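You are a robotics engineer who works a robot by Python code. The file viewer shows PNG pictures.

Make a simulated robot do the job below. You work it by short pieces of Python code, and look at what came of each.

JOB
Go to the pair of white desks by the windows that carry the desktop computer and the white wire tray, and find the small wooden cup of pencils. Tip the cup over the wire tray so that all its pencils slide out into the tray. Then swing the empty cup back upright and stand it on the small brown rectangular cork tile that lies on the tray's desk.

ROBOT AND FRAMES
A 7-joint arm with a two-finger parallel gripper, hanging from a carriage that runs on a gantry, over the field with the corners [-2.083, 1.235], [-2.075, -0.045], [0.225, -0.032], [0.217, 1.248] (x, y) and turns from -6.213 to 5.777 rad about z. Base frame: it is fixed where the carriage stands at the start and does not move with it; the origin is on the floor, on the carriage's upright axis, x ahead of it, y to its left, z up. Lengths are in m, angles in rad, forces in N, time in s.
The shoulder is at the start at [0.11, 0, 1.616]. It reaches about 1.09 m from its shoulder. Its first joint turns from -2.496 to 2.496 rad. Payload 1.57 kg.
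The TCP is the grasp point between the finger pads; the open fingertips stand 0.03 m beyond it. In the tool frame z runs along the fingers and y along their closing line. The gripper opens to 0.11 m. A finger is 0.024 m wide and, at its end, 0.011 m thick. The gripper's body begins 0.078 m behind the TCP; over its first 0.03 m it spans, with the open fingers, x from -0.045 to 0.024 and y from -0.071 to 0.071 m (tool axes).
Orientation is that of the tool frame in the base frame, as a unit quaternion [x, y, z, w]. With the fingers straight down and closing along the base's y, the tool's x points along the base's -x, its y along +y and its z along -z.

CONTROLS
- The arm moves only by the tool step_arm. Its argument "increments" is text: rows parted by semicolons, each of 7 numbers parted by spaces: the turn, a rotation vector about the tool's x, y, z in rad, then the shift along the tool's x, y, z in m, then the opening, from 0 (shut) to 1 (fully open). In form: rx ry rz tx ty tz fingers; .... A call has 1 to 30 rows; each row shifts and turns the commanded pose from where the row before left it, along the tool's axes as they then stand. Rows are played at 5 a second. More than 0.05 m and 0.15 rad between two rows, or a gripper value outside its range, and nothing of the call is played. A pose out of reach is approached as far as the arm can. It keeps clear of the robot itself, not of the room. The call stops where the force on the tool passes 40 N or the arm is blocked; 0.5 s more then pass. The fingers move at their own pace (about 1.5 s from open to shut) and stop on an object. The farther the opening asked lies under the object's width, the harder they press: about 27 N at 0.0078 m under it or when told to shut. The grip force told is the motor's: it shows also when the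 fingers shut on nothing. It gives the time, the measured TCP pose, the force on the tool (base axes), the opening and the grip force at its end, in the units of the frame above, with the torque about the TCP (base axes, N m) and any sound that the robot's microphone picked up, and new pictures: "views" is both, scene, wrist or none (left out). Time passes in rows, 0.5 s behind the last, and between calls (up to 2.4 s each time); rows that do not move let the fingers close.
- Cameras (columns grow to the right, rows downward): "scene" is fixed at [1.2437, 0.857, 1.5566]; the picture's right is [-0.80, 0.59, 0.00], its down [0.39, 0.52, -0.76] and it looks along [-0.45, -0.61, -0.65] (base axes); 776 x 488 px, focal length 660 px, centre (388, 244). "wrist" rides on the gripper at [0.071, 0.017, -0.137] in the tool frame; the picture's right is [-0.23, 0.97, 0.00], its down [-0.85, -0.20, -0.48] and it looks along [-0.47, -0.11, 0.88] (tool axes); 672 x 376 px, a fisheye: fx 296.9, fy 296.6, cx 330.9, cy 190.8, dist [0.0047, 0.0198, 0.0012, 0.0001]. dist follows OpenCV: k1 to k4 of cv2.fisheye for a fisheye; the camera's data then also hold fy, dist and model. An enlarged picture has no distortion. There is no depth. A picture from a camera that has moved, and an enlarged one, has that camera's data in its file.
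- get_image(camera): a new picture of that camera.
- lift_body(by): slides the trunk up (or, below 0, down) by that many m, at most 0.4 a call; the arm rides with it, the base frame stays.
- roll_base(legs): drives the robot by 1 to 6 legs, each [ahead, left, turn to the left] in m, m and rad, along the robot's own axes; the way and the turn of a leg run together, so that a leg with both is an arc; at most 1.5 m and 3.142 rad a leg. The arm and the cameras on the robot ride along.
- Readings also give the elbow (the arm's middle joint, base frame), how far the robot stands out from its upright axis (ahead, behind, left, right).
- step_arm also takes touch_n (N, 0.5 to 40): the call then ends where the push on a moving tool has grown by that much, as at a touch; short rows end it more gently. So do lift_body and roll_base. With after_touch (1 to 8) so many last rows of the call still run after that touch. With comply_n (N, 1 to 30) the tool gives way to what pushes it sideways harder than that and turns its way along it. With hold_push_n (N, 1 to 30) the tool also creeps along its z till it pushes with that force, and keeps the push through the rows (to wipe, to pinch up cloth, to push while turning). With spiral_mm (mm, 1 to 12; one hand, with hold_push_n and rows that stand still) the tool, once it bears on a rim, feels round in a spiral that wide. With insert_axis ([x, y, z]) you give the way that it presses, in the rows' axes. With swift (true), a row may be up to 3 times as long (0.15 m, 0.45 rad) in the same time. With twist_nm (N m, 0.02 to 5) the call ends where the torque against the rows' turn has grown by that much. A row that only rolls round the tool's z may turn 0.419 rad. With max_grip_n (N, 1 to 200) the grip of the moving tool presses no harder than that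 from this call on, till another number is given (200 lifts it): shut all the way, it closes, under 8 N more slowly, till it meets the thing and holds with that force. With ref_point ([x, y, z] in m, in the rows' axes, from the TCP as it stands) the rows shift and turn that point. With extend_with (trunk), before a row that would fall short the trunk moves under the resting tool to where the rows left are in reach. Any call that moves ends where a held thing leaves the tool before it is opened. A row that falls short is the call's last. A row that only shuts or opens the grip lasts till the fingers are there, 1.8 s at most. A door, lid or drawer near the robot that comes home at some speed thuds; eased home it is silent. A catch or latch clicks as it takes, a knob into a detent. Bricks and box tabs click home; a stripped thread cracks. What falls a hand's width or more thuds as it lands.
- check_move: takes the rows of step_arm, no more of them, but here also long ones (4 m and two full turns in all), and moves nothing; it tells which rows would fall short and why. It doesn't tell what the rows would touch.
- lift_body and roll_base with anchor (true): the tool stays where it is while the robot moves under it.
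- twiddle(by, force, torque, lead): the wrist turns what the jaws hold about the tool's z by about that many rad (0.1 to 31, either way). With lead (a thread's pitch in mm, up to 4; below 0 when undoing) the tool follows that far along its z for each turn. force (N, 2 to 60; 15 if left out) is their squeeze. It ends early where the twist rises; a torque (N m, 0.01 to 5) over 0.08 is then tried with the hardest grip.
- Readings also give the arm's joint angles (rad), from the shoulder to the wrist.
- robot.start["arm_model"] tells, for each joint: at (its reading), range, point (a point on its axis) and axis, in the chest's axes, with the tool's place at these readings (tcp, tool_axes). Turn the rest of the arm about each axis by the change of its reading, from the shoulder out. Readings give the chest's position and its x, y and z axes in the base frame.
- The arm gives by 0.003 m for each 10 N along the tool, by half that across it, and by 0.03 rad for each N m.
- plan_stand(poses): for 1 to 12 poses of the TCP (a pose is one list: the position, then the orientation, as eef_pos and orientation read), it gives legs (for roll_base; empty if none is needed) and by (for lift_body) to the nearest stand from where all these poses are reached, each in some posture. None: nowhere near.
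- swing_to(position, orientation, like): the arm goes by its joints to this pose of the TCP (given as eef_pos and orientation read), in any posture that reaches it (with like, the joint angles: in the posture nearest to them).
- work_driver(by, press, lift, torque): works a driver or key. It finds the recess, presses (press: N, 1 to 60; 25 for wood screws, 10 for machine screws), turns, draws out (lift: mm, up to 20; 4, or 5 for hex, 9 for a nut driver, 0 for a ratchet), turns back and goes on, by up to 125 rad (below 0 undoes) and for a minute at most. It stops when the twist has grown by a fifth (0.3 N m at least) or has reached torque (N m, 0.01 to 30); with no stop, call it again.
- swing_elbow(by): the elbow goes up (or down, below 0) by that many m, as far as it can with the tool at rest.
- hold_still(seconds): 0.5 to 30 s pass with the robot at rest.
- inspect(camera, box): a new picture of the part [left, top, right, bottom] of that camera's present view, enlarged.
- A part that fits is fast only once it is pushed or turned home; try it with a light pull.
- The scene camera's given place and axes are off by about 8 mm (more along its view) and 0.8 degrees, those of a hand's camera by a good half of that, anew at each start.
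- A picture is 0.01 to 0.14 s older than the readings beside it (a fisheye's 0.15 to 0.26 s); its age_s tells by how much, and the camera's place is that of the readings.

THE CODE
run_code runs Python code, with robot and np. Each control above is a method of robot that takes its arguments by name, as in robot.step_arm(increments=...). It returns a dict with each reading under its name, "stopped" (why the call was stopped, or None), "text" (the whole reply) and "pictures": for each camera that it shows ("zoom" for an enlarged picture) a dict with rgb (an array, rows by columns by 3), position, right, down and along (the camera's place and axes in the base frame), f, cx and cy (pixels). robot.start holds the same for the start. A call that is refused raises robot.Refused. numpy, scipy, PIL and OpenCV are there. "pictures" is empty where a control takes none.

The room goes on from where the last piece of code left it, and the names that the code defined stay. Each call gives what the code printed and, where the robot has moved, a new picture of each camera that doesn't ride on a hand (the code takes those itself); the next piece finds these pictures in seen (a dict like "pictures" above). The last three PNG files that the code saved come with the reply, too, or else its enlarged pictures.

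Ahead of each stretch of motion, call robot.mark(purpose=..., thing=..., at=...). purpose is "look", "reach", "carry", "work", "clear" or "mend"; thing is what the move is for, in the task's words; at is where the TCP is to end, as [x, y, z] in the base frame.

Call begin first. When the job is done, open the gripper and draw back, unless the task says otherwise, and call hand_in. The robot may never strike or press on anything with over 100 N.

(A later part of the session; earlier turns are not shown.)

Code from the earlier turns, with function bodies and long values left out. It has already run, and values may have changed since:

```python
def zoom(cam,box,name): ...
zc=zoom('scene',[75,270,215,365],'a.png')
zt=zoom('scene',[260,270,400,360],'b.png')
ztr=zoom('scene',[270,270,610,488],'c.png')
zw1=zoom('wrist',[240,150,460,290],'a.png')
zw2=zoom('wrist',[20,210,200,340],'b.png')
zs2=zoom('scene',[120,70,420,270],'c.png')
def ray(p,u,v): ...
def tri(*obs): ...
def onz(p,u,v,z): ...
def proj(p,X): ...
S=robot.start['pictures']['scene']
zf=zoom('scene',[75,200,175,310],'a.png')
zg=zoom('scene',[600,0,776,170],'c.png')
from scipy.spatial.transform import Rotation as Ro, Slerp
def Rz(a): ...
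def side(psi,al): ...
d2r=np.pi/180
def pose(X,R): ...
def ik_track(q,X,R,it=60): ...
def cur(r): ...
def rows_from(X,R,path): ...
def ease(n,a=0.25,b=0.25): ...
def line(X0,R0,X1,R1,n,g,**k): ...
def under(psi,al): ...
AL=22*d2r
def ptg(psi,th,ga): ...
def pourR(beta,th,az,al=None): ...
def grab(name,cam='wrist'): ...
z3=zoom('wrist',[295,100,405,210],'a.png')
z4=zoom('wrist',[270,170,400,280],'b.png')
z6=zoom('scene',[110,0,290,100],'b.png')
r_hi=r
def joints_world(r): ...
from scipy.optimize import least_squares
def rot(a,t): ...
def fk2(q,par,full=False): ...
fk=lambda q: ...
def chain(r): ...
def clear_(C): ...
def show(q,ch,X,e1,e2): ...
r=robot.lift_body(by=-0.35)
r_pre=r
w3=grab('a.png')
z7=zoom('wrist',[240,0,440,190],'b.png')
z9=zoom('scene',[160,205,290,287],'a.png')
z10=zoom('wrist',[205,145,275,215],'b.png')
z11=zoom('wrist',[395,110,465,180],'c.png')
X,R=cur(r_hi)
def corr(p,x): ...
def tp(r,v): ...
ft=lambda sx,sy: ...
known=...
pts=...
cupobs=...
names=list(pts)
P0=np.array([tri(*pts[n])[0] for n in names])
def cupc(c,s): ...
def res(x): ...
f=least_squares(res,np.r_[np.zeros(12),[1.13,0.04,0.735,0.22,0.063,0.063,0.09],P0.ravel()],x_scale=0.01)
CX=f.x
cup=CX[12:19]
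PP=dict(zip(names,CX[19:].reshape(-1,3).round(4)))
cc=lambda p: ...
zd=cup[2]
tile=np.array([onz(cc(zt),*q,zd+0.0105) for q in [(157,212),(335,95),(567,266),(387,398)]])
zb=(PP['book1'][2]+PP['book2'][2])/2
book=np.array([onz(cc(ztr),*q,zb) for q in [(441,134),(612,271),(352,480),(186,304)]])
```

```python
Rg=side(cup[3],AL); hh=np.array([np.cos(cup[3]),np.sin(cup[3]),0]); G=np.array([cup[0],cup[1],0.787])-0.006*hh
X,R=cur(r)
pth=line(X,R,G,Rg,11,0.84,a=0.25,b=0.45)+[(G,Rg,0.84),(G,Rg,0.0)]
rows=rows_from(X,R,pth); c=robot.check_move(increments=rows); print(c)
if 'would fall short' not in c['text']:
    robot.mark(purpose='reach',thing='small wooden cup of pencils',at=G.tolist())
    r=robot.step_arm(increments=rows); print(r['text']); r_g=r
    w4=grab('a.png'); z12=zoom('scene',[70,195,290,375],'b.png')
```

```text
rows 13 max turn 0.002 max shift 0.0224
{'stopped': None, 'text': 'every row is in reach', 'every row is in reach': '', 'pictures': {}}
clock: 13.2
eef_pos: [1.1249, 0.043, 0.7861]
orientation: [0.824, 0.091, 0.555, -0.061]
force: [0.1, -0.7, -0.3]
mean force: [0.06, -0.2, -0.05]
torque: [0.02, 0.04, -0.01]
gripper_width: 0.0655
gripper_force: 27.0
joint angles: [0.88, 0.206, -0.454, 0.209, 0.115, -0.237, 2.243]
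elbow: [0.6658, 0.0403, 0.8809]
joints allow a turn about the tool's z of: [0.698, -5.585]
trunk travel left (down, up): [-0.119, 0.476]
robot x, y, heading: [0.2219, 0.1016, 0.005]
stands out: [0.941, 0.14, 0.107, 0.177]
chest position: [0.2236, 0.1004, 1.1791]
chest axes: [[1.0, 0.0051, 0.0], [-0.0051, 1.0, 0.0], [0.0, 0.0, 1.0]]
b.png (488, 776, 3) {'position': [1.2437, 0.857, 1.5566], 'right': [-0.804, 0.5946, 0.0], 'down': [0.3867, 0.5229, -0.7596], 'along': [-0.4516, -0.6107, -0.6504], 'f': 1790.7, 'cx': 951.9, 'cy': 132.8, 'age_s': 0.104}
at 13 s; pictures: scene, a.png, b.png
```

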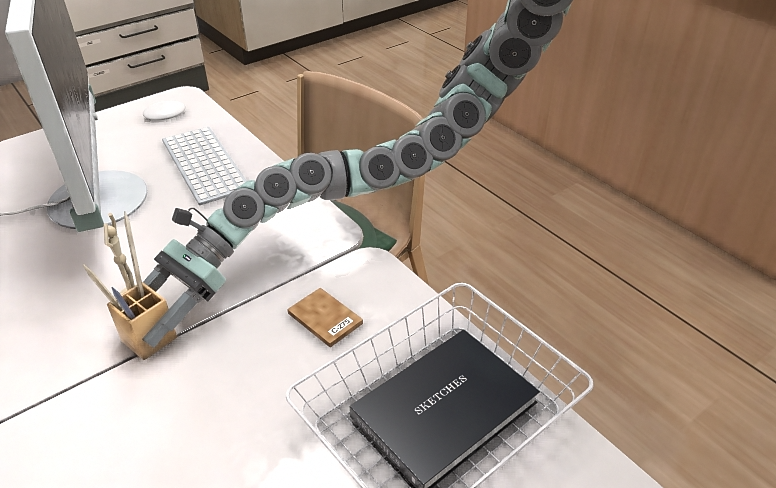

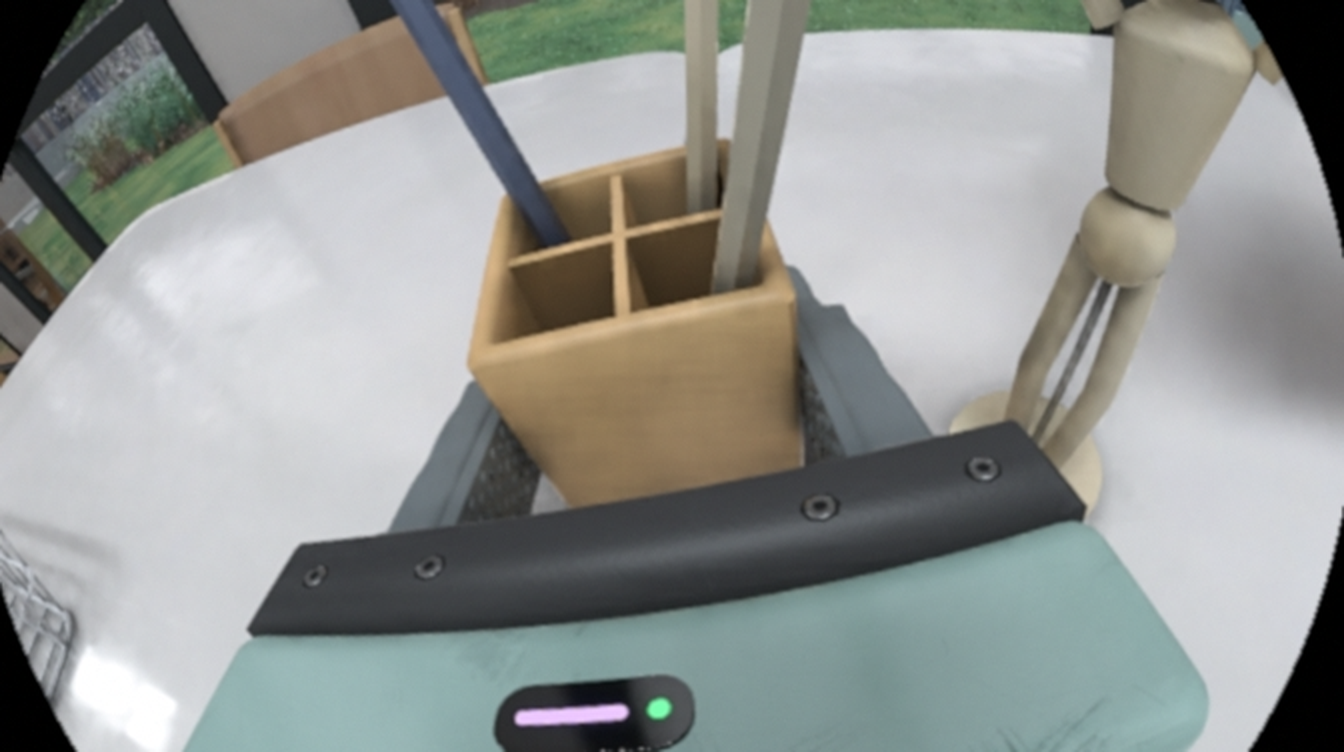

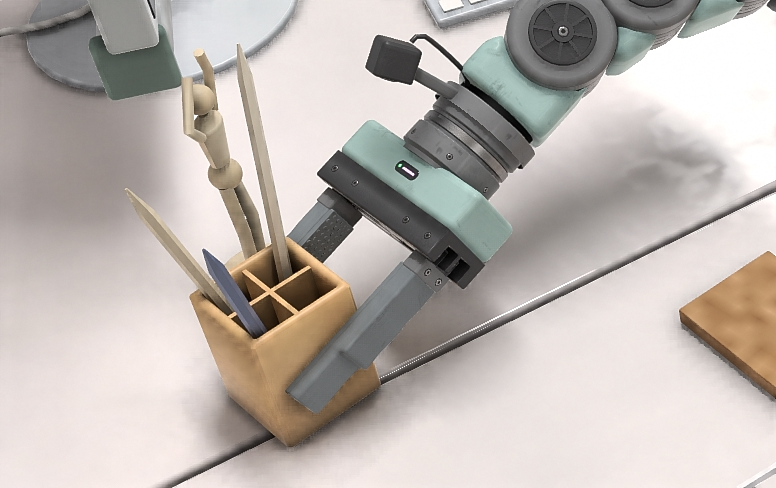

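```python
Xg,Rgm=cur(r_g); ut=Rgm.T@[0,0,1]; bot_t=Rgm.T@(cup[:3]-Xg); print(ut,bot_t)
print([proj(cc(w4),cupc(cup,s)).round(0)*2 for s in[(-1,1,1),(-1,-1,1),(1,1,1),(1,-1,1)]])
robot.mark(purpose='carry',thing='small wooden cup of pencils',at=[0.97,0.44,0.89])
r=robot.lift_body(by=0.14); print(r['text']); r_l=r
w5=grab('a.png')
```

```text
[ 9.26665886e-01  4.82481034e-04 -3.75885758e-01] [-0.04065753  0.00096681  0.02298348]
[array([466., 376.]), array([798., 308.]), array([504., 196.]), array([738., 140.])]
clock: 15.0
eef_pos: [1.1245, 0.0438, 0.8815]
orientation: [0.823, 0.092, 0.557, -0.061]
force: [0.6, 0.8, 0.7]
torque: [-0.03, 0.02, -0.01]
gripper_width: 0.0432
gripper_force: 0.0
joint angles: [0.864, 0.204, -0.454, 0.22, 0.098, -0.246, 2.258]
elbow: [0.6685, 0.0429, 0.968]
trunk travel left (down, up): [-0.209, 0.386]
robot x, y, heading: [0.2219, 0.1016, 0.005]
stands out: [0.938, 0.14, 0.107, 0.175]
chest position: [0.2229, 0.0998, 1.269]
chest axes: [[1.0, 0.0052, -0.0002], [-0.0052, 1.0, 0.0004], [0.0002, -0.0004, 1.0]]
stopped: the held thing left the tool; the commanded pose is now the measured one
at 15 s; pictures: scene, a.png
```

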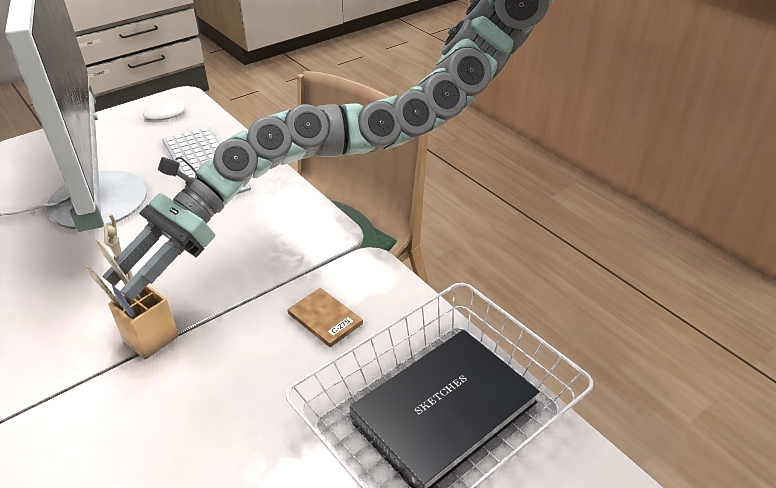

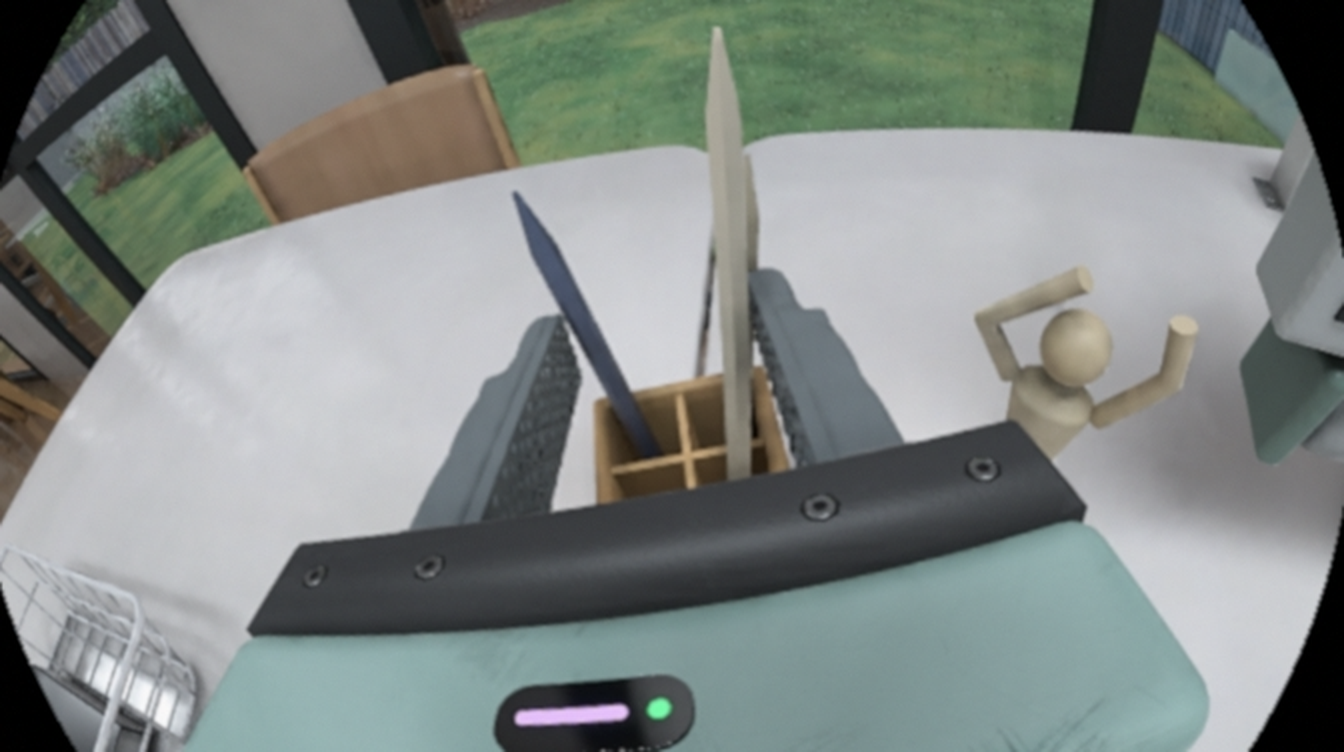

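```python
print({k:v for k,v in r.items() if k not in('text','pictures')})
z13=zoom('scene',[75,270,215,365],'a.png'); z14=zoom('scene',[60,180,240,330],'b.png'); z15=zoom('wrist',[265,120,425,280],'c.png')
```

```text
{'stopped': 'the held thing left the tool; the commanded pose is now the measured one', 'clock': 15.0, 'eef_pos': [1.1245, 0.0438, 0.8815], 'orientation': [0.823, 0.092, 0.557, -0.061], 'force': [0.6, 0.8, 0.7], 'torque': [-0.03, 0.02, -0.01], 'gripper_width': 0.0432, 'gripper_force': 0.0, 'joint angles': [0.864, 0.204, -0.454, 0.22, 0.098, -0.246, 2.258], 'elbow': [0.6685, 0.0429, 0.968], 'trunk travel left (down, up)': [-0.209, 0.386], 'robot x, y, heading': [0.2219, 0.1016, 0.005], 'stands out': [0.938, 0.14, 0.107, 0.175], 'chest position': [0.2229, 0.0998, 1.269], 'chest axes': [[1.0, 0.0052, -0.0002], [-0.0052, 1.0, 0.0004], [0.0002, -0.0004, 1.0]]}
a.png (488, 776, 3) {'position': [1.2437, 0.857, 1.5566], 'right': [-0.804, 0.5946, 0.0], 'down': [0.3867, 0.5229, -0.7596], 'along': [-0.4516, -0.6107, -0.6504], 'f': 3392.9, 'cx': 1636.3, 'cy': -133.6, 'age_s': 0.1}
b.png (488, 776, 3) {'position': [1.2437, 0.857, 1.5566], 'right': [-0.804, 0.5946, 0.0], 'down': [0.3867, 0.5229, -0.7596], 'along': [-0.4516, -0.6107, -0.6504], 'f': 2148.8, 'cx': 1162.3, 'cy': 208.2, 'age_s': 0.1}
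c.png (672, 672, 3) {'position': [1.03, 0.0055, 0.9988], 'right': [0.1301, -0.9691, -0.2096], 'down': [-0.7869, 0.0277, -0.6165], 'along': [0.6032, 0.2452, -0.7589], 'f': 1174.2, 'cx': 274.0, 'cy': 295.2, 'age_s': 0.203}
at 16 s; pictures: a.png, b.png, c.png
```

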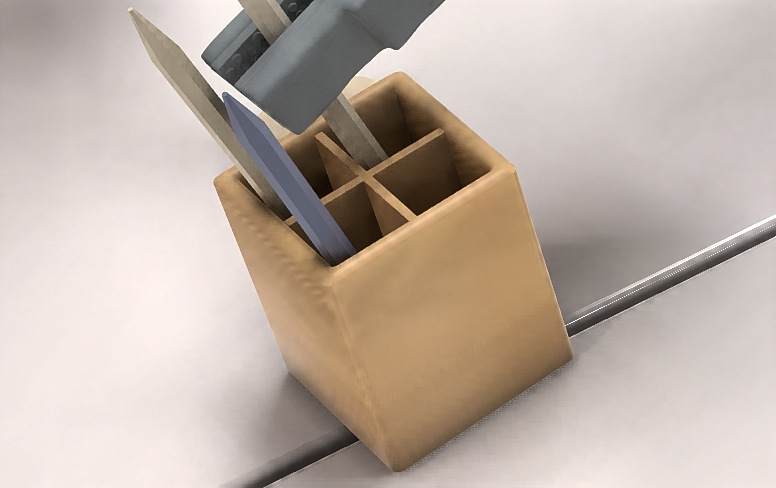

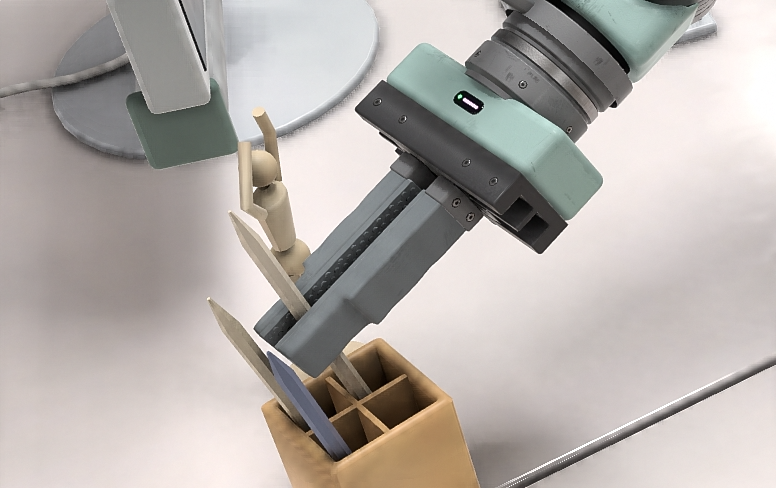

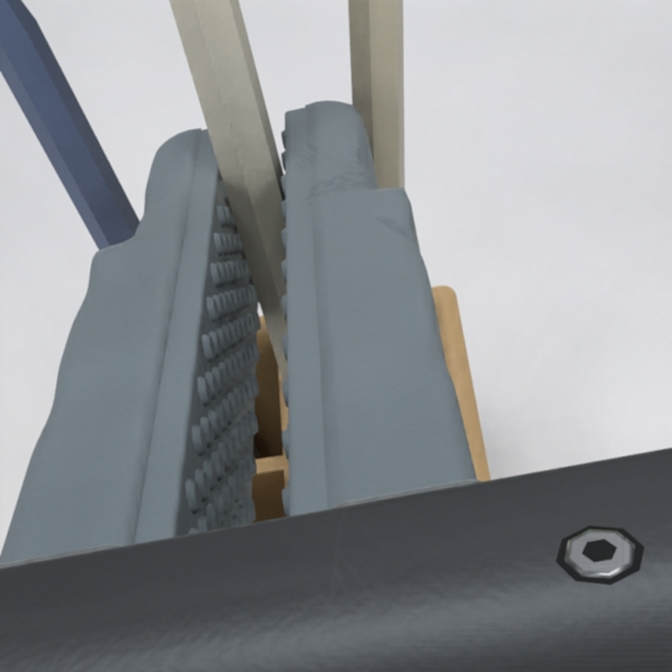

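```python
def fitcup(obs,z=None,c0=None):
    c0=cup if c0 is None else c0
    def mk(x): c=c0.copy(); c[0],c[1],c[3]=x[:3]; c[2]=x[3] if z is None else z; return c
    f=least_squares(lambda x:np.concatenate([proj(cc(p),cupc(mk(x),s))-uv for p,s,uv in obs]),c0[[0,1,3,2]]); print('rms',np.sqrt(np.mean(f.fun**2)).round(2)); return mk(f.x)
cup2=fitcup([(z13,(1,-1,1),(213,179)),(z13,(-1,1,1),(517,165)),(z13,(-1,-1,1),(400,69)),(z13,(1,-1,0),(288,372)),(z13,(1,1,0),(398,474)),(z13,(-1,1,0),(574,357))],z=zd); print(cup2.round(4),cup2[3]/d2r)
w6=grab('a.png'); z16=zoom('wrist',[220,0,440,200],'b.png')
```

```text
rms 1.41
[1.1273 0.0508 0.7398 0.1943 0.0639 0.0642 0.087 ] 11.134147901504234
b.png (672, 672, 3) {'position': [1.03, 0.0055, 0.9988], 'right': [0.1301, -0.9691, -0.2096], 'down': [-0.7869, 0.0277, -0.6165], 'along': [0.6032, 0.2452, -0.7589], 'f': 743.1, 'cx': 338.9, 'cy': 615.6, 'age_s': 0.203}
at 16 s; pictures: a.png, b.png
```

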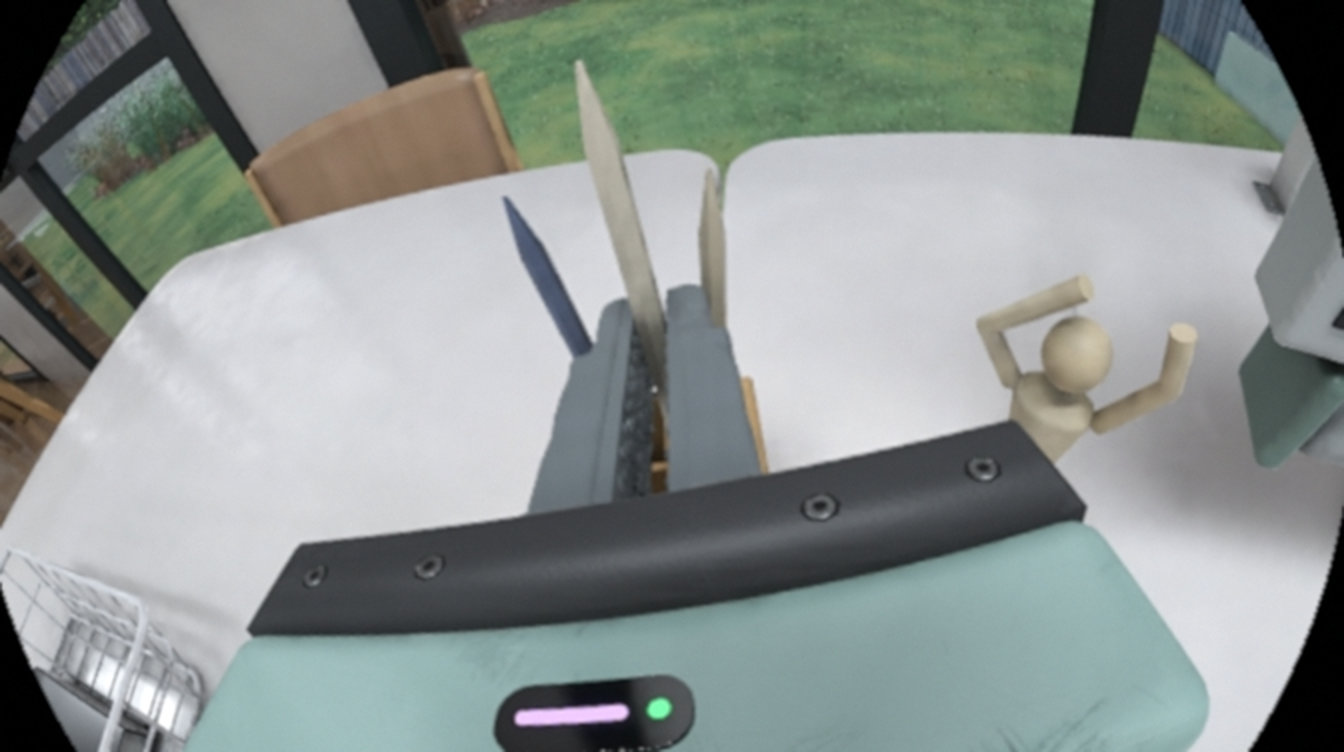

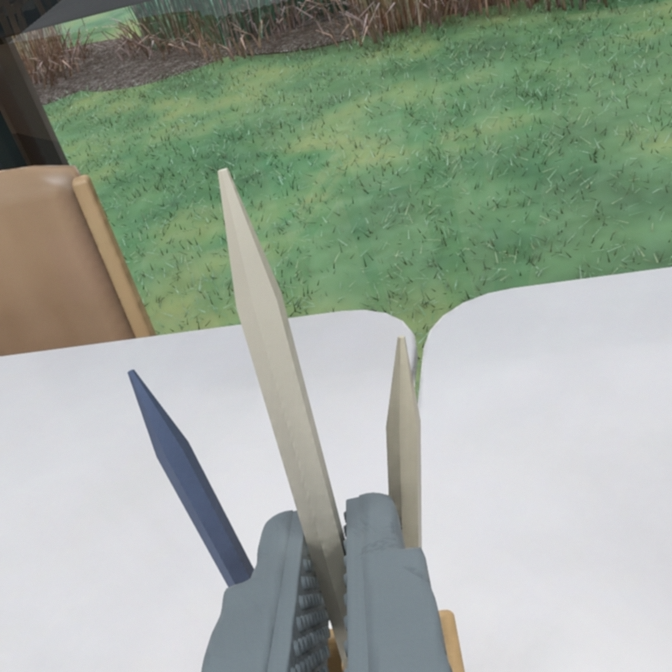

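```python
X,R=cur(r); Rc=Rz(cup2[3])
for n,a,b in(('blue',(131,371),(269,352)),('far',(402,338),(210,298)),('long',(223,170),(232,211))):
    P,e=tri((cc(z16),*a),(cc(z14),*b)); print(n,P,e,(Rc.T@(P-cup2[:3])).round(4))
for v in([0,0,0],[0.012,0,0.03],[-0.012,0,0.03]): print((Rc.T@(X+R@v-cup2[:3])).round(4))
for n,a,b in(('elbow',(491,162),(z3,424,241)),('hand',(542,144),(z3,461,209)),('hand2',(591,167),(z3,520,233))):
    P,e=tri((cc(w6),*a),(cc(b[0]),*b[1:])); print(n,P,e,(Rc.T@(P-cup2[:3])).round(4))
print('head',tri((cc(w6),538,177),(cc(z14),260,168)),PP['head'])
```

```text
blue [1.1636 0.0912 0.9146] [0.0041, 0.0041] [0.0435 0.0326 0.1748]
far [1.1717 0.0321 0.9093] [0.0049, 0.0049] [ 0.04   -0.0269  0.1695]
long [1.15   0.0488 0.9578] [0.001, 0.001] [ 0.0219 -0.0063  0.218 ]
[-0.0041 -0.0063  0.1417]
[ 0.0282 -0.0055  0.1417]
[ 0.0193 -0.0057  0.1194]
elbow [ 1.1365 -0.0419  0.8844] [0.0013, 0.0013] [-0.0088 -0.0927  0.1446]
hand [ 1.1226 -0.0586  0.9105] [0.0014, 0.0014] [-0.0257 -0.1064  0.1707]
hand2 [ 1.1094 -0.0793  0.9098] [0.0016, 0.0016] [-0.0427 -0.1242  0.17  ]
head (array([ 1.1174, -0.0594,  0.8955]), [0.0007, 0.0007]) [ 1.1165 -0.0628  0.8922]
at 16 s; pictures: none, as the robot has not moved
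```

```python
X,R=cur(r); Rg=side(cup2[3],AL); G=np.array([cup2[0],cup2[1],0.783])+Rc@[0.001,0,0]
X1=X+Rc@[-0.010,0.0063,0]
L=line(X,R,X1,Rg,3,0,a=0,b=0)
pth=[(X,R,0.22)]+[(a,b,g) for (a,b,_),g in zip(L,(0.26,0.32,0.45))]+[(X1,Rg,0.88)]
robot.mark(purpose='mend',thing='small wooden cup of pencils',at=G.tolist())
r=robot.step_arm(increments=rows_from(X,R,pth)); print(r['text'])
w7=grab('a.png'); z17=zoom('scene',[75,270,215,365],'b.png'); z18=zoom('wrist',[265,120,425,280],'c.png')
```

```text
rows 5 max turn 0.009 max shift 0.0039
clock: 17.6
eef_pos: [1.1133, 0.0477, 0.8802]
orientation: [0.826, 0.08, 0.555, -0.056]
force: [0.6, 0.1, 0.0]
torque: [0.04, -0.02, 0.03]
gripper_width: 0.0969
gripper_force: 0.0
joint angles: [0.833, 0.18, -0.463, 0.251, 0.03, -0.26, 2.278]
elbow: [0.6613, 0.0604, 0.9669]
joints allow a turn about the tool's z of: [0.698, -5.585]
trunk travel left (down, up): [-0.209, 0.386]
robot x, y, heading: [0.2219, 0.1016, 0.005]
stands out: [0.932, 0.14, 0.107, 0.166]
chest position: [0.2232, 0.1002, 1.2693]
chest axes: [[1.0, 0.0051, 0.0], [-0.0051, 1.0, 0.0], [0.0, 0.0, 1.0]]
b.png (488, 776, 3) {'position': [1.2437, 0.857, 1.5566], 'right': [-0.804, 0.5946, 0.0], 'down': [0.3867, 0.5229, -0.7596], 'along': [-0.4516, -0.6107, -0.6504], 'f': 3392.9, 'cx': 1636.3, 'cy': -133.6, 'age_s': 0.122}
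c.png (672, 672, 3) {'position': [1.0189, 0.0113, 0.9999], 'right': [0.1043, -0.9711, -0.2148], 'down': [-0.7902, 0.0503, -0.6108], 'along': [0.604, 0.2334, -0.762], 'f': 1174.2, 'cx': 274.0, 'cy': 295.2, 'age_s': 0.224}
at 18 s; pictures: scene, a.png, b.png, c.png
```

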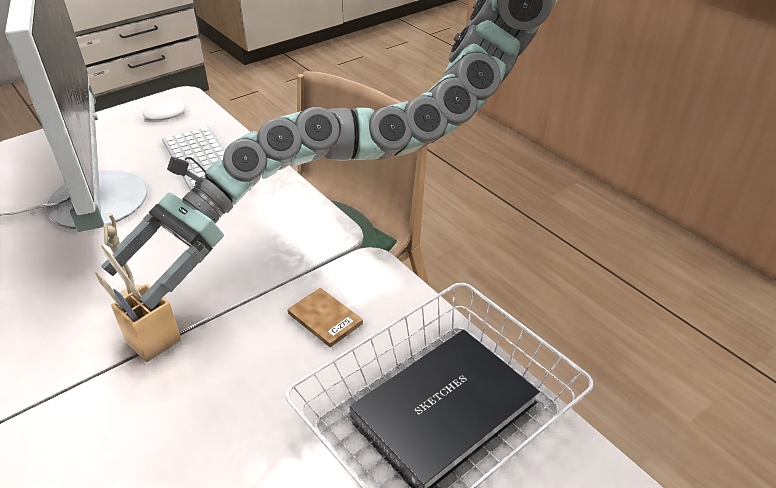

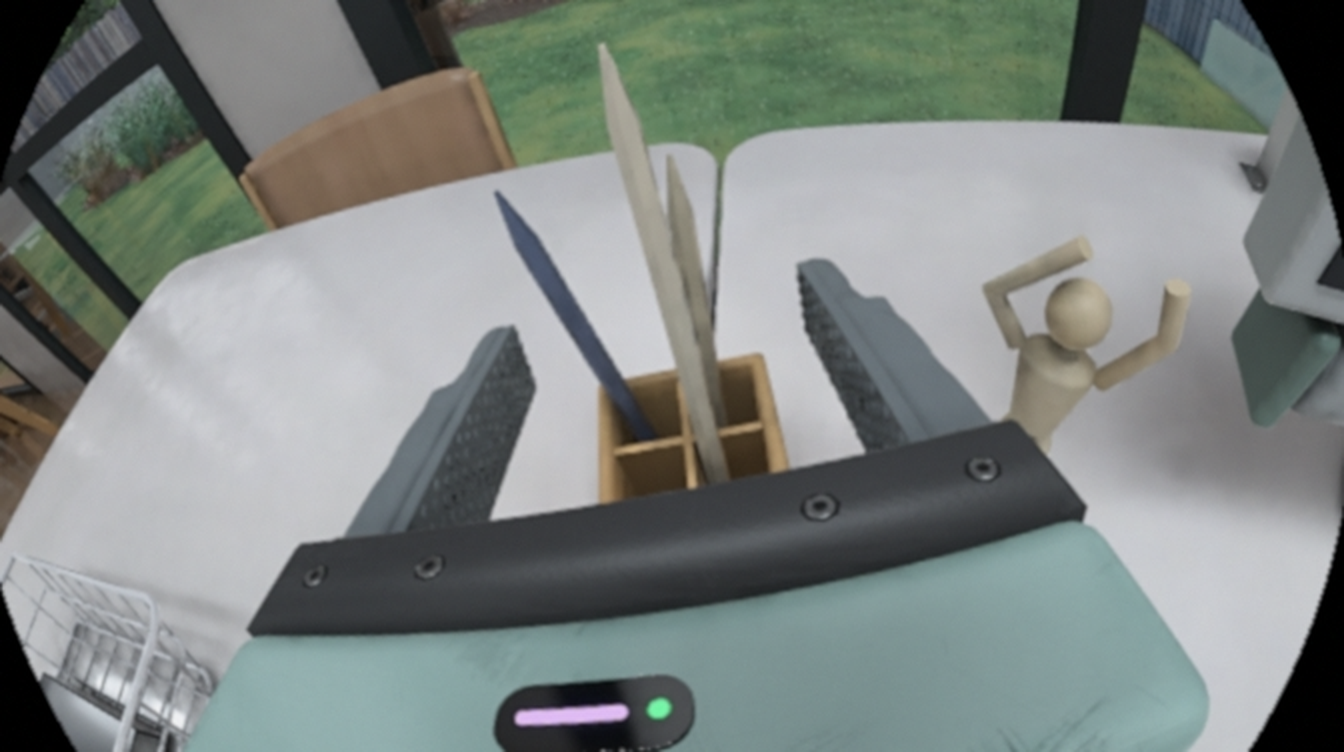

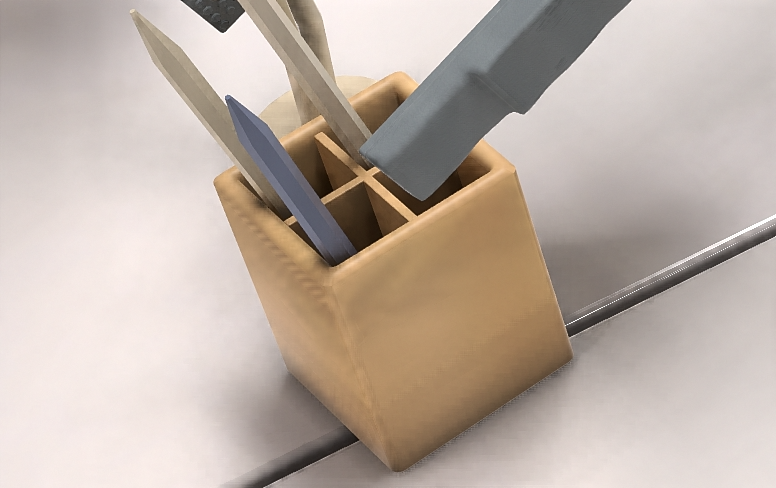

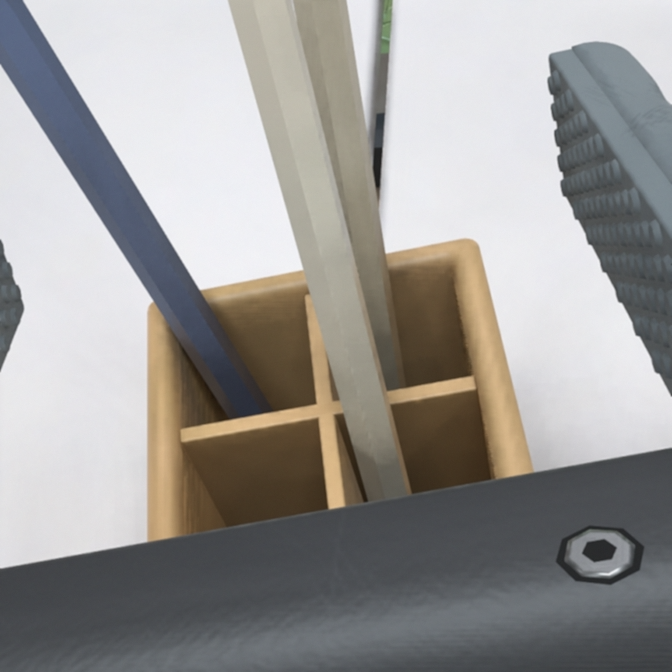

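```python
print([proj(cc(z18),cupc(cup2,s)).round(0) for s in[(1,1,1),(1,-1,1),(0,0,0.98)]])
X,R=cur(r)
pth=line(X,R,G,Rg,8,0.88,a=0.25,b=0.45)
rows=rows_from(X,R,pth); print(robot.check_move(increments=rows)['text'])
ch=np.array(r['chest position']); q=np.array(r['joint angles'])
for X_,R_,g in pth:
    q,e1,e2=ik_track(q,X_-ch,R_); show(q,ch,X_,e1,e2)
```

```text
[array([152., 314.]), array([476., 249.]), array([331., 426.])]
rows 8 max turn 0.001 max shift 0.0188
every row is in reach
[1.114 0.048 0.876] [ 0.83  0.18 -0.46  0.25  0.04 -0.25  2.27] 0.0 0.0 elb [0.66 0.06 0.96] clear desk,tray 0.144 0.216
[1.116 0.048 0.862] [ 0.82  0.19 -0.44  0.23  0.09 -0.24  2.26] 0.0 0.0 elb [0.66 0.06 0.96] clear desk,tray 0.13 0.217
[1.119 0.049 0.843] [ 0.81  0.19 -0.41  0.21  0.16 -0.21  2.23] 0.0 0.0 elb [0.66 0.05 0.95] clear desk,tray 0.111 0.218
[1.122 0.05  0.824] [ 0.79  0.21 -0.39  0.19  0.25 -0.19  2.19] 0.0 0.0 elb [0.66 0.04 0.94] clear desk,tray 0.092 0.221
[1.125 0.05  0.806] [ 0.76  0.22 -0.36  0.17  0.36 -0.17  2.14] 0.0 0.0 elb [0.67 0.04 0.94] clear desk,tray 0.074 0.222
[1.127 0.051 0.793] [ 0.73  0.23 -0.33  0.15  0.46 -0.15  2.08] 0.0 0.0 elb [0.67 0.03 0.93] clear desk,tray 0.061 0.219
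[1.128 0.051 0.786] [ 0.71  0.24 -0.31  0.14  0.54 -0.14  2.03] 0.0 0.0 elb [0.67 0.03 0.93] clear desk,tray 0.053 0.217
[1.128 0.051 0.783] [ 0.7   0.24 -0.3   0.14  0.56 -0.14  2.02] 0.0 0.0 elb [0.67 0.03 0.93] clear desk,tray 0.051 0.217
at 18 s; pictures: scene
```

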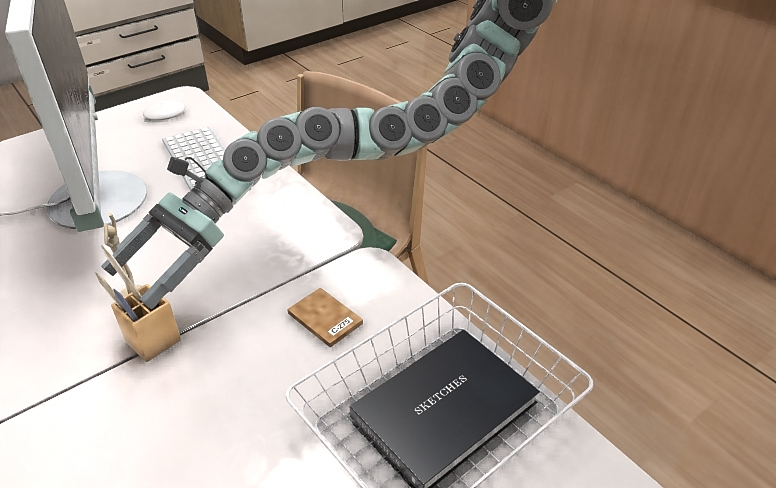

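```python
G=G+Rc@[0.002,0,0]
pth=line(X,R,G,Rg,9,0.88,a=0.25,b=0.45)+[(G,Rg,0.88),(G,Rg,0.0),(G,Rg,0.0),(G,Rg,0.0)]
r=robot.step_arm(increments=rows_from(X,R,pth)); print(r['text']); r_g=r
w8=grab('a.png'); z19=zoom('scene',[75,270,215,365],'b.png'); z20=zoom('wrist',[190,40,480,290],'c.png')
```

```text
rows 13 max turn 0.001 max shift 0.0168
clock: 21.0
eef_pos: [1.1301, 0.051, 0.7853]
orientation: [0.824, 0.08, 0.558, -0.052]
force: [0.4, -0.2, 0.0]
mean force: [-0.09, 0.01, 0.01]
torque: [0.07, -0.01, -0.02]
gripper_width: 0.0658
gripper_force: 27.1
joint angles: [0.784, 0.246, -0.346, 0.11, 0.572, -0.119, 1.96]
elbow: [0.6759, 0.0221, 0.9405]
joints allow a turn about the tool's z of: [2.793, -5.061]
trunk travel left (down, up): [-0.209, 0.386]
robot x, y, heading: [0.2219, 0.1016, 0.005]
stands out: [0.946, 0.14, 0.107, 0.16]
chest position: [0.2232, 0.1002, 1.2693]
chest axes: [[1.0, 0.005, -0.0001], [-0.005, 1.0, 0.0], [0.0001, 0.0, 1.0]]
b.png (488, 776, 3) {'position': [1.2437, 0.857, 1.5566], 'right': [-0.804, 0.5946, 0.0], 'down': [0.3867, 0.5229, -0.7596], 'along': [-0.4516, -0.6107, -0.6504], 'f': 3392.9, 'cx': 1636.3, 'cy': -133.6, 'age_s': 0.124}
c.png (672, 672, 3) {'position': [1.035, 0.0157, 0.9022], 'right': [0.1027, -0.9727, -0.2081], 'down': [-0.7869, 0.0485, -0.6151], 'along': [0.6084, 0.2269, -0.7605], 'f': 575.8, 'cx': 324.5, 'cy': 402.3, 'age_s': 0.227}
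at 21 s; pictures: scene, a.png, b.png, c.png
```

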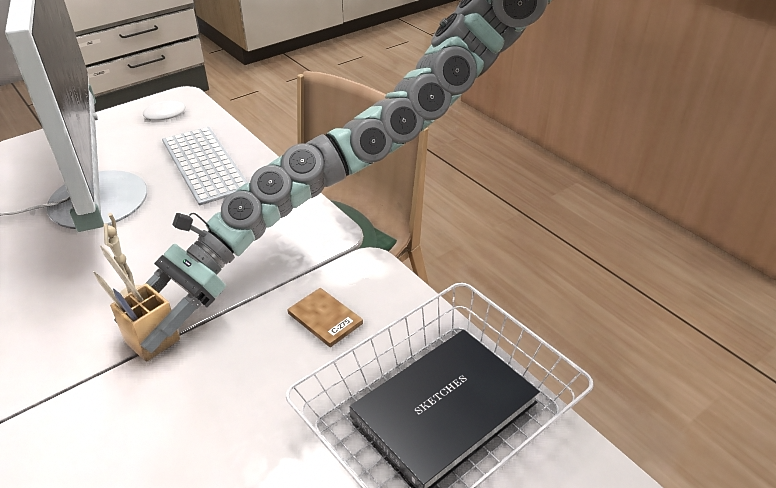

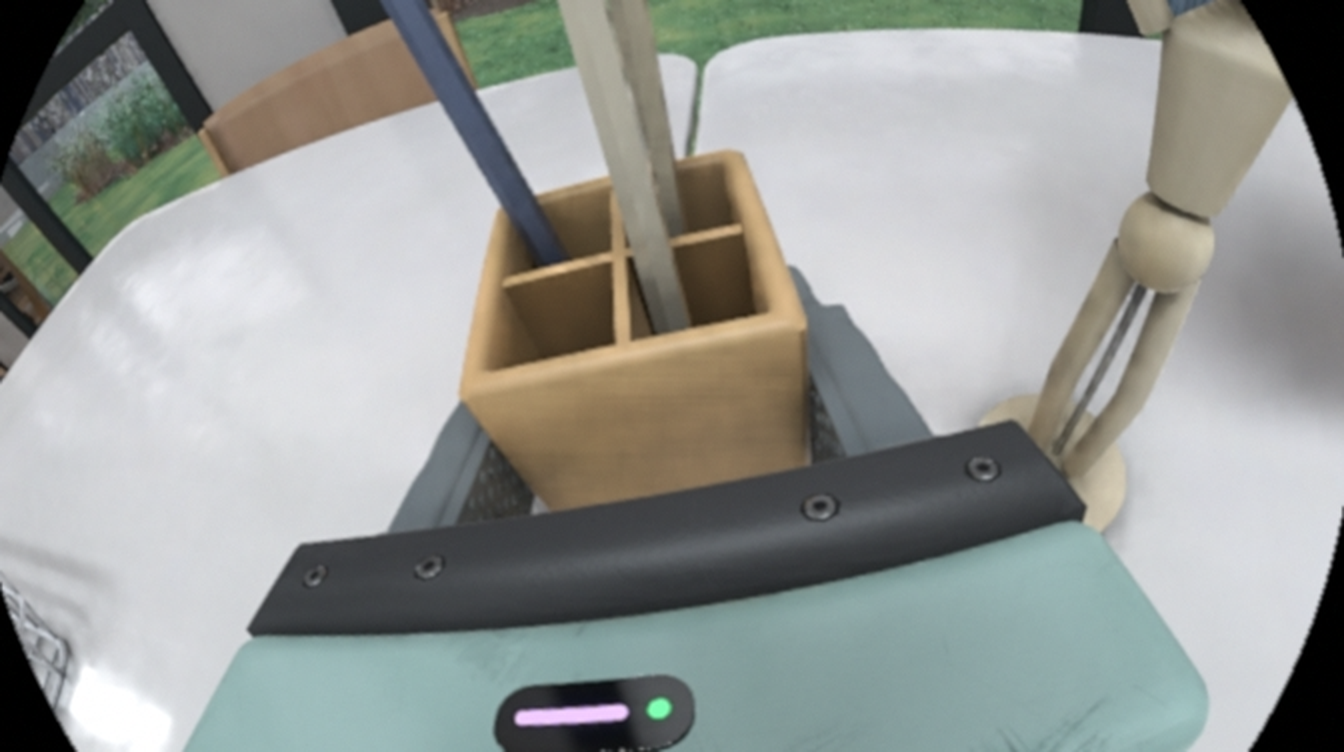

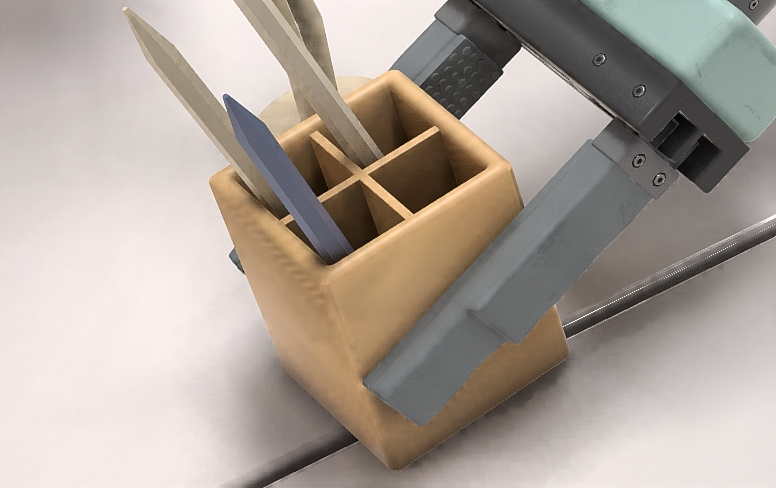

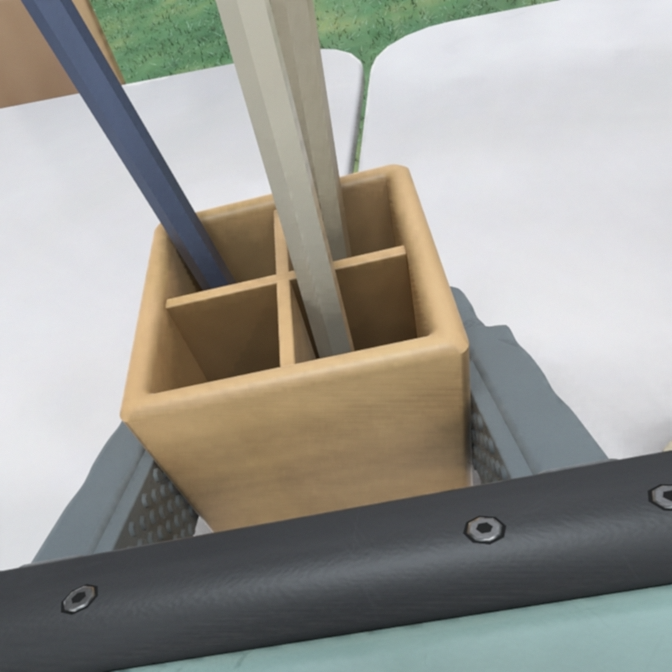

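```python
cup3=fitcup([(z19,(1,-1,1),(208,178)),(z19,(-1,1,1),(513,163)),(z19,(-1,-1,1),(395,67)),(z19,(1,-1,0),(284,371)),(z19,(1,1,0),(395,472)),(z19,(-1,1,0),(570,355)),(z20,(-1,1,1),(119,414)),(z20,(-1,-1,1),(471,344)),(z20,(1,1,1),(157,224)),(z20,(1,-1,1),(404,162))],z=zd); print(cup3.round(4))
Xg,Rgm=cur(r_g); ut=Rgm.T@[0,0,1]; bot_t=Rgm.T@(cup3[:3]-Xg); print(ut,bot_t)
robot.mark(purpose='carry',thing='small wooden cup of pencils',at=[0.97,0.44,0.89])
Xc=G+Rc@[-0.002,0,0.02]
pth=line(G,Rg,Xc,Rg,5,0,a=0.4,b=0.3)+[(Xc,Rg,0)]*3
r=robot.step_arm(increments=rows_from(G,Rg,pth)); print(r['text'])
z21=zoom('scene',[75,270,215,365],'b.png'); z22=zoom('wrist',[190,40,480,290],'c.png')
```

```text
rms 5.75
[1.1299 0.0501 0.7398 0.2015 0.0639 0.0642 0.087 ]
[ 0.9284202   0.00358599 -0.37151456] [-0.04239132  0.00068638  0.01658117]
rows 8 max turn 0.0 max shift 0.006
clock: 22.7
eef_pos: [1.1274, 0.0507, 0.8045]
orientation: [0.825, 0.081, 0.557, -0.053]
force: [-0.4, -0.1, -0.3]
mean force: [-0.17, -0.24, -1.15]
torque: [-0.01, -0.02, 0.0]
gripper_width: 0.0658
gripper_force: 27.1
joint angles: [0.885, 0.236, -0.41, 0.115, 0.372, -0.129, 2.068]
elbow: [0.6704, 0.0256, 0.9518]
joints allow a turn about the tool's z of: [2.793, -5.236]
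trunk travel left (down, up): [-0.209, 0.386]
robot x, y, heading: [0.2219, 0.1016, 0.005]
stands out: [0.944, 0.14, 0.107, 0.165]
chest position: [0.2231, 0.1002, 1.2693]
chest axes: [[1.0, 0.0051, -0.0001], [-0.0051, 1.0, 0.0], [0.0001, 0.0, 1.0]]
b.png (488, 776, 3) {'position': [1.2437, 0.857, 1.5566], 'right': [-0.804, 0.5946, 0.0], 'down': [0.3867, 0.5229, -0.7596], 'along': [-0.4516, -0.6107, -0.6504], 'f': 3392.9, 'cx': 1636.3, 'cy': -133.6, 'age_s': 0.095}
c.png (672, 672, 3) {'position': [1.0328, 0.0157, 0.9208], 'right': [0.1053, -0.9723, -0.2088], 'down': [-0.7875, 0.0466, -0.6145], 'along': [0.6072, 0.229, -0.7608], 'f': 575.8, 'cx': 324.5, 'cy': 402.3, 'age_s': 0.198}
at 23 s; pictures: scene, b.png, c.png
```

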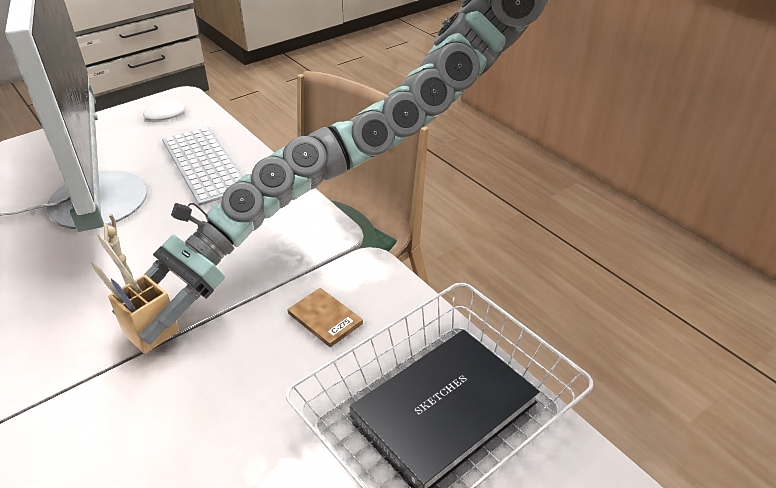

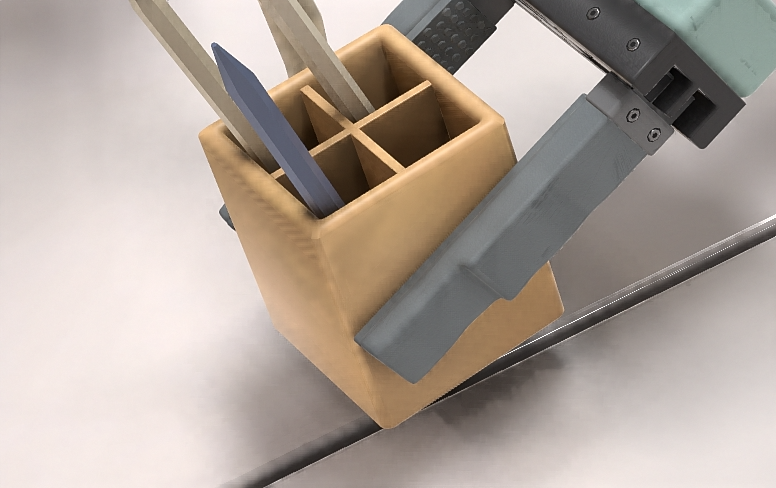

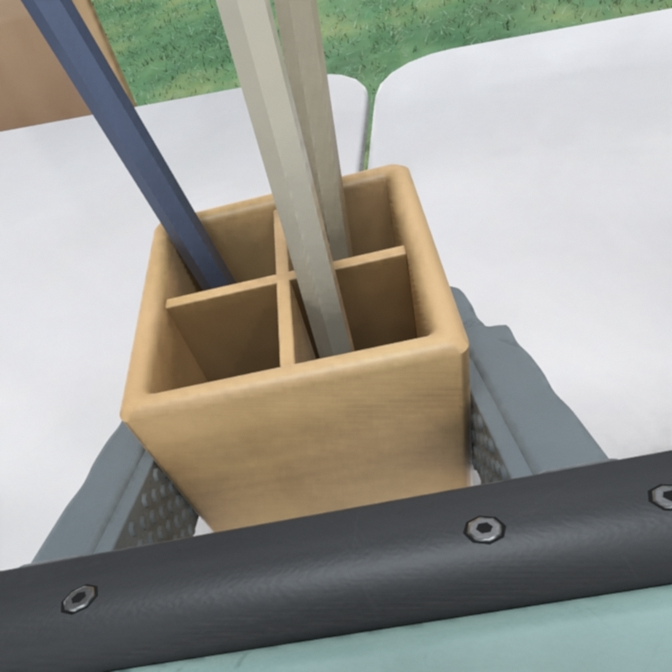

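```python
from scipy.interpolate import CubicSpline, PchipInterpolator
def spl(keys,ts,n,g=0,**k):
    K=np.array(keys,float); f=PchipInterpolator(ts,K); return [(v[:3],ptg(*(v[3:]*d2r)),g) for v in f(np.minimum(ease(n,**k),1)*ts[-1])]
K0=list(Xc)+[cup2[3]/d2r,22,0]
K3=[0.925,0.43,0.915,54,22,30]
carry=spl([K0,[1.105,0.08,0.885,16,22,0],[1.02,0.24,0.935,34,22,3],K3],[0,0.12,0.31,0.53],24,a=0.2,b=0.2)
def kb(b,th,X,az=183):
    R,psi,ga=pourR(b*d2r,th*d2r,az*d2r); return list(X)+[psi/d2r,th,ga/d2r]
K5=kb(20,18,[0.903,0.448,0.889],179);K6=kb(35,15,[0.893,0.45,0.897]); K4=kb(0,20,[0.91,0.445,0.892],172)
print(np.round([K4,K5,K6],3))
tip=spl([K3,K4,K5,K6],[0,11,18,24],27,a=0.1,b=0.1)
ch=np.array(r['chest position']); q=np.array(r['joint angles'])
for i,(X_,R_,g) in enumerate(carry+tip):
    q,e1,e2=ik_track(q,X_-ch,R_)
    if i%4==2: show(q,ch,X_,e1,e2); print('     u',(R_@ut).round(2))
rows1=rows_from(Xc,Rg,carry); rows2=rows_from(carry[-1][0],carry[-1][1],tip)
print(robot.check_move(increments=rows_from(Xc,Rg,(carry+tip)[::2]))['text'])
```

```text
[[  0.91    0.445   0.892  58.506  20.     98.456]
 [  0.903   0.448   0.889  56.492  18.    121.275]
 [  0.893   0.45    0.897  51.619  15.    138.478]]
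[1.125 0.053 0.825] [ 0.96  0.22 -0.46  0.13  0.22 -0.15  2.14] 0.0 0.0 elb [0.67 0.03 0.96] clear desk,tray 0.092 0.225
     u [ 0. -0.  1.]
[1.103 0.083 0.888] [ 1.13  0.14 -0.63  0.18 -0.14 -0.25  2.12] 0.0 0.0 elb [0.65 0.06 0.99] clear desk,tray 0.156 0.231
     u [ 0. -0.  1.]
[1.055 0.17  0.925] [ 0.77  0.1  -0.63  0.34 -0.17 -0.39  1.99] 0.0 0.0 elb [0.63 0.15 1.  ] clear desk,tray 0.193 0.18
     u [-0.    0.02  1.  ]
[1.003 0.272 0.935] [ 0.5   0.08 -0.63  0.41 -0.17 -0.45  1.86] 0.0 0.0 elb [0.6 0.2 1. ] clear desk,tray 0.203 0.157
     u [-0.04  0.06  1.  ]
[0.956 0.367 0.929] [ 0.32  0.07 -0.62  0.43 -0.15 -0.48  1.6 ] 0.0 0.0 elb [0.58 0.24 0.99] clear desk,tray 0.197 0.125
     u [-0.22  0.18  0.96]
[0.926 0.427 0.916] [ 0.24  0.07 -0.6   0.42 -0.09 -0.47  1.39] 0.0 0.0 elb [0.56 0.26 0.98] clear desk,tray 0.184 0.106
     u [-0.39  0.24  0.89]
[0.922 0.433 0.91 ] [ 0.22  0.07 -0.56  0.42 -0.02 -0.47  1.17] 0.0 0.0 elb [0.57 0.26 0.97] clear desk,tray 0.177 0.099
     u [-0.57  0.28  0.77]
[0.917 0.439 0.9  ] [ 0.19  0.08 -0.5   0.42  0.11 -0.48  0.73] 0.0 0.0 elb [0.57 0.25 0.95] clear desk,tray 0.165 0.087
     u [-0.86  0.27  0.43]
[0.912 0.444 0.893] [ 0.15  0.08 -0.44  0.42  0.22 -0.47  0.37] 0.0 0.0 elb [0.57 0.24 0.94] clear desk,tray 0.156 0.078
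     u [-0.98  0.18  0.1 ]
[0.908 0.446 0.89 ] [ 0.12  0.08 -0.41  0.43  0.29 -0.46  0.12] 0.0 0.0 elb [0.56 0.24 0.93] clear desk,tray 0.151 0.073
     u [-0.99  0.09 -0.14]
[0.904 0.448 0.889] [ 0.07  0.07 -0.39  0.44  0.33 -0.45 -0.06] 0.0 0.0 elb [0.55 0.24 0.92] clear desk,tray 0.146 0.068
     u [-0.95  0.03 -0.32]
[0.898 0.449 0.892] [ 0.01  0.06 -0.36  0.45  0.36 -0.42 -0.23] 0.0 0.0 elb [0.53 0.24 0.91] clear desk,tray 0.144 0.066
     u [-0.88 -0.02 -0.48]
[0.893 0.45  0.897] [-0.04  0.05 -0.35  0.46  0.36 -0.4  -0.33] 0.0 0.0 elb [0.52 0.24 0.91] clear desk,tray 0.145 0.067
     u [-0.82 -0.04 -0.57]
rows 24 max turn 0.096 max shift 0.0315
rows 27 max turn 0.132 max shift 0.0036
rows 26 max turn 0.258 max shift 0.0614
every row is in reach
at 23 s; pictures: scene
```

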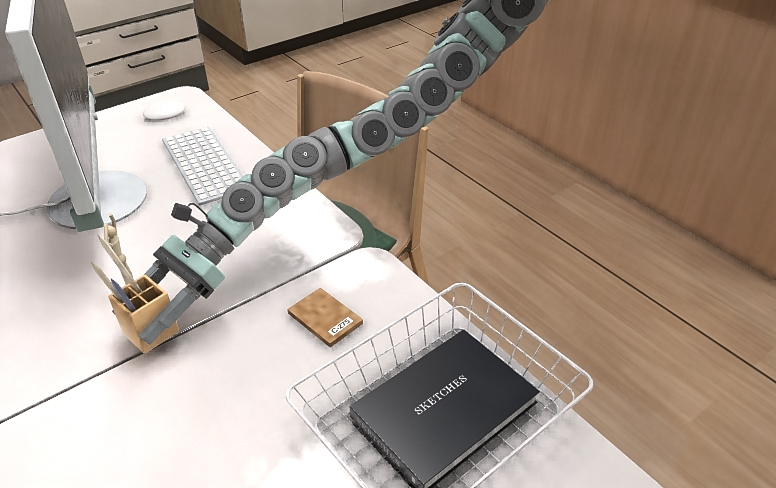

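```python
c=robot.check_move(increments=rows1)['text']; print(c)
if 'every row' in c:
    robot.mark(purpose='carry',thing='small wooden cup of pencils',at=K3[:3])
    r=robot.step_arm(increments=rows1); print(r['text']); Xc,Rcm=carry[-1][:2]
    w9=grab('a.png')
```

```text
every row is in reach
clock: 28.0
eef_pos: [0.9263, 0.4296, 0.9161]
orientation: [0.616, 0.556, 0.546, -0.115]
force: [0.1, 0.6, -1.7]
torque: [0.01, 0.03, 0.02]
gripper_width: 0.0658
gripper_force: 26.8
joint angles: [0.082, 0.098, -0.41, 0.449, 0.173, -0.476, 1.599]
elbow: [0.571, 0.2385, 0.9461]
joints allow a turn about the tool's z of: [1.571, -5.236]
trunk travel left (down, up): [-0.209, 0.386]
robot x, y, heading: [0.2219, 0.1016, 0.005]
stands out: [0.759, 0.14, 0.37, 0.1]
chest position: [0.2244, 0.1006, 1.2705]
chest axes: [[1.0, 0.0051, 0.0], [-0.0051, 1.0, -0.0001], [0.0, 0.0001, 1.0]]
at 28 s; pictures: scene, a.png
```

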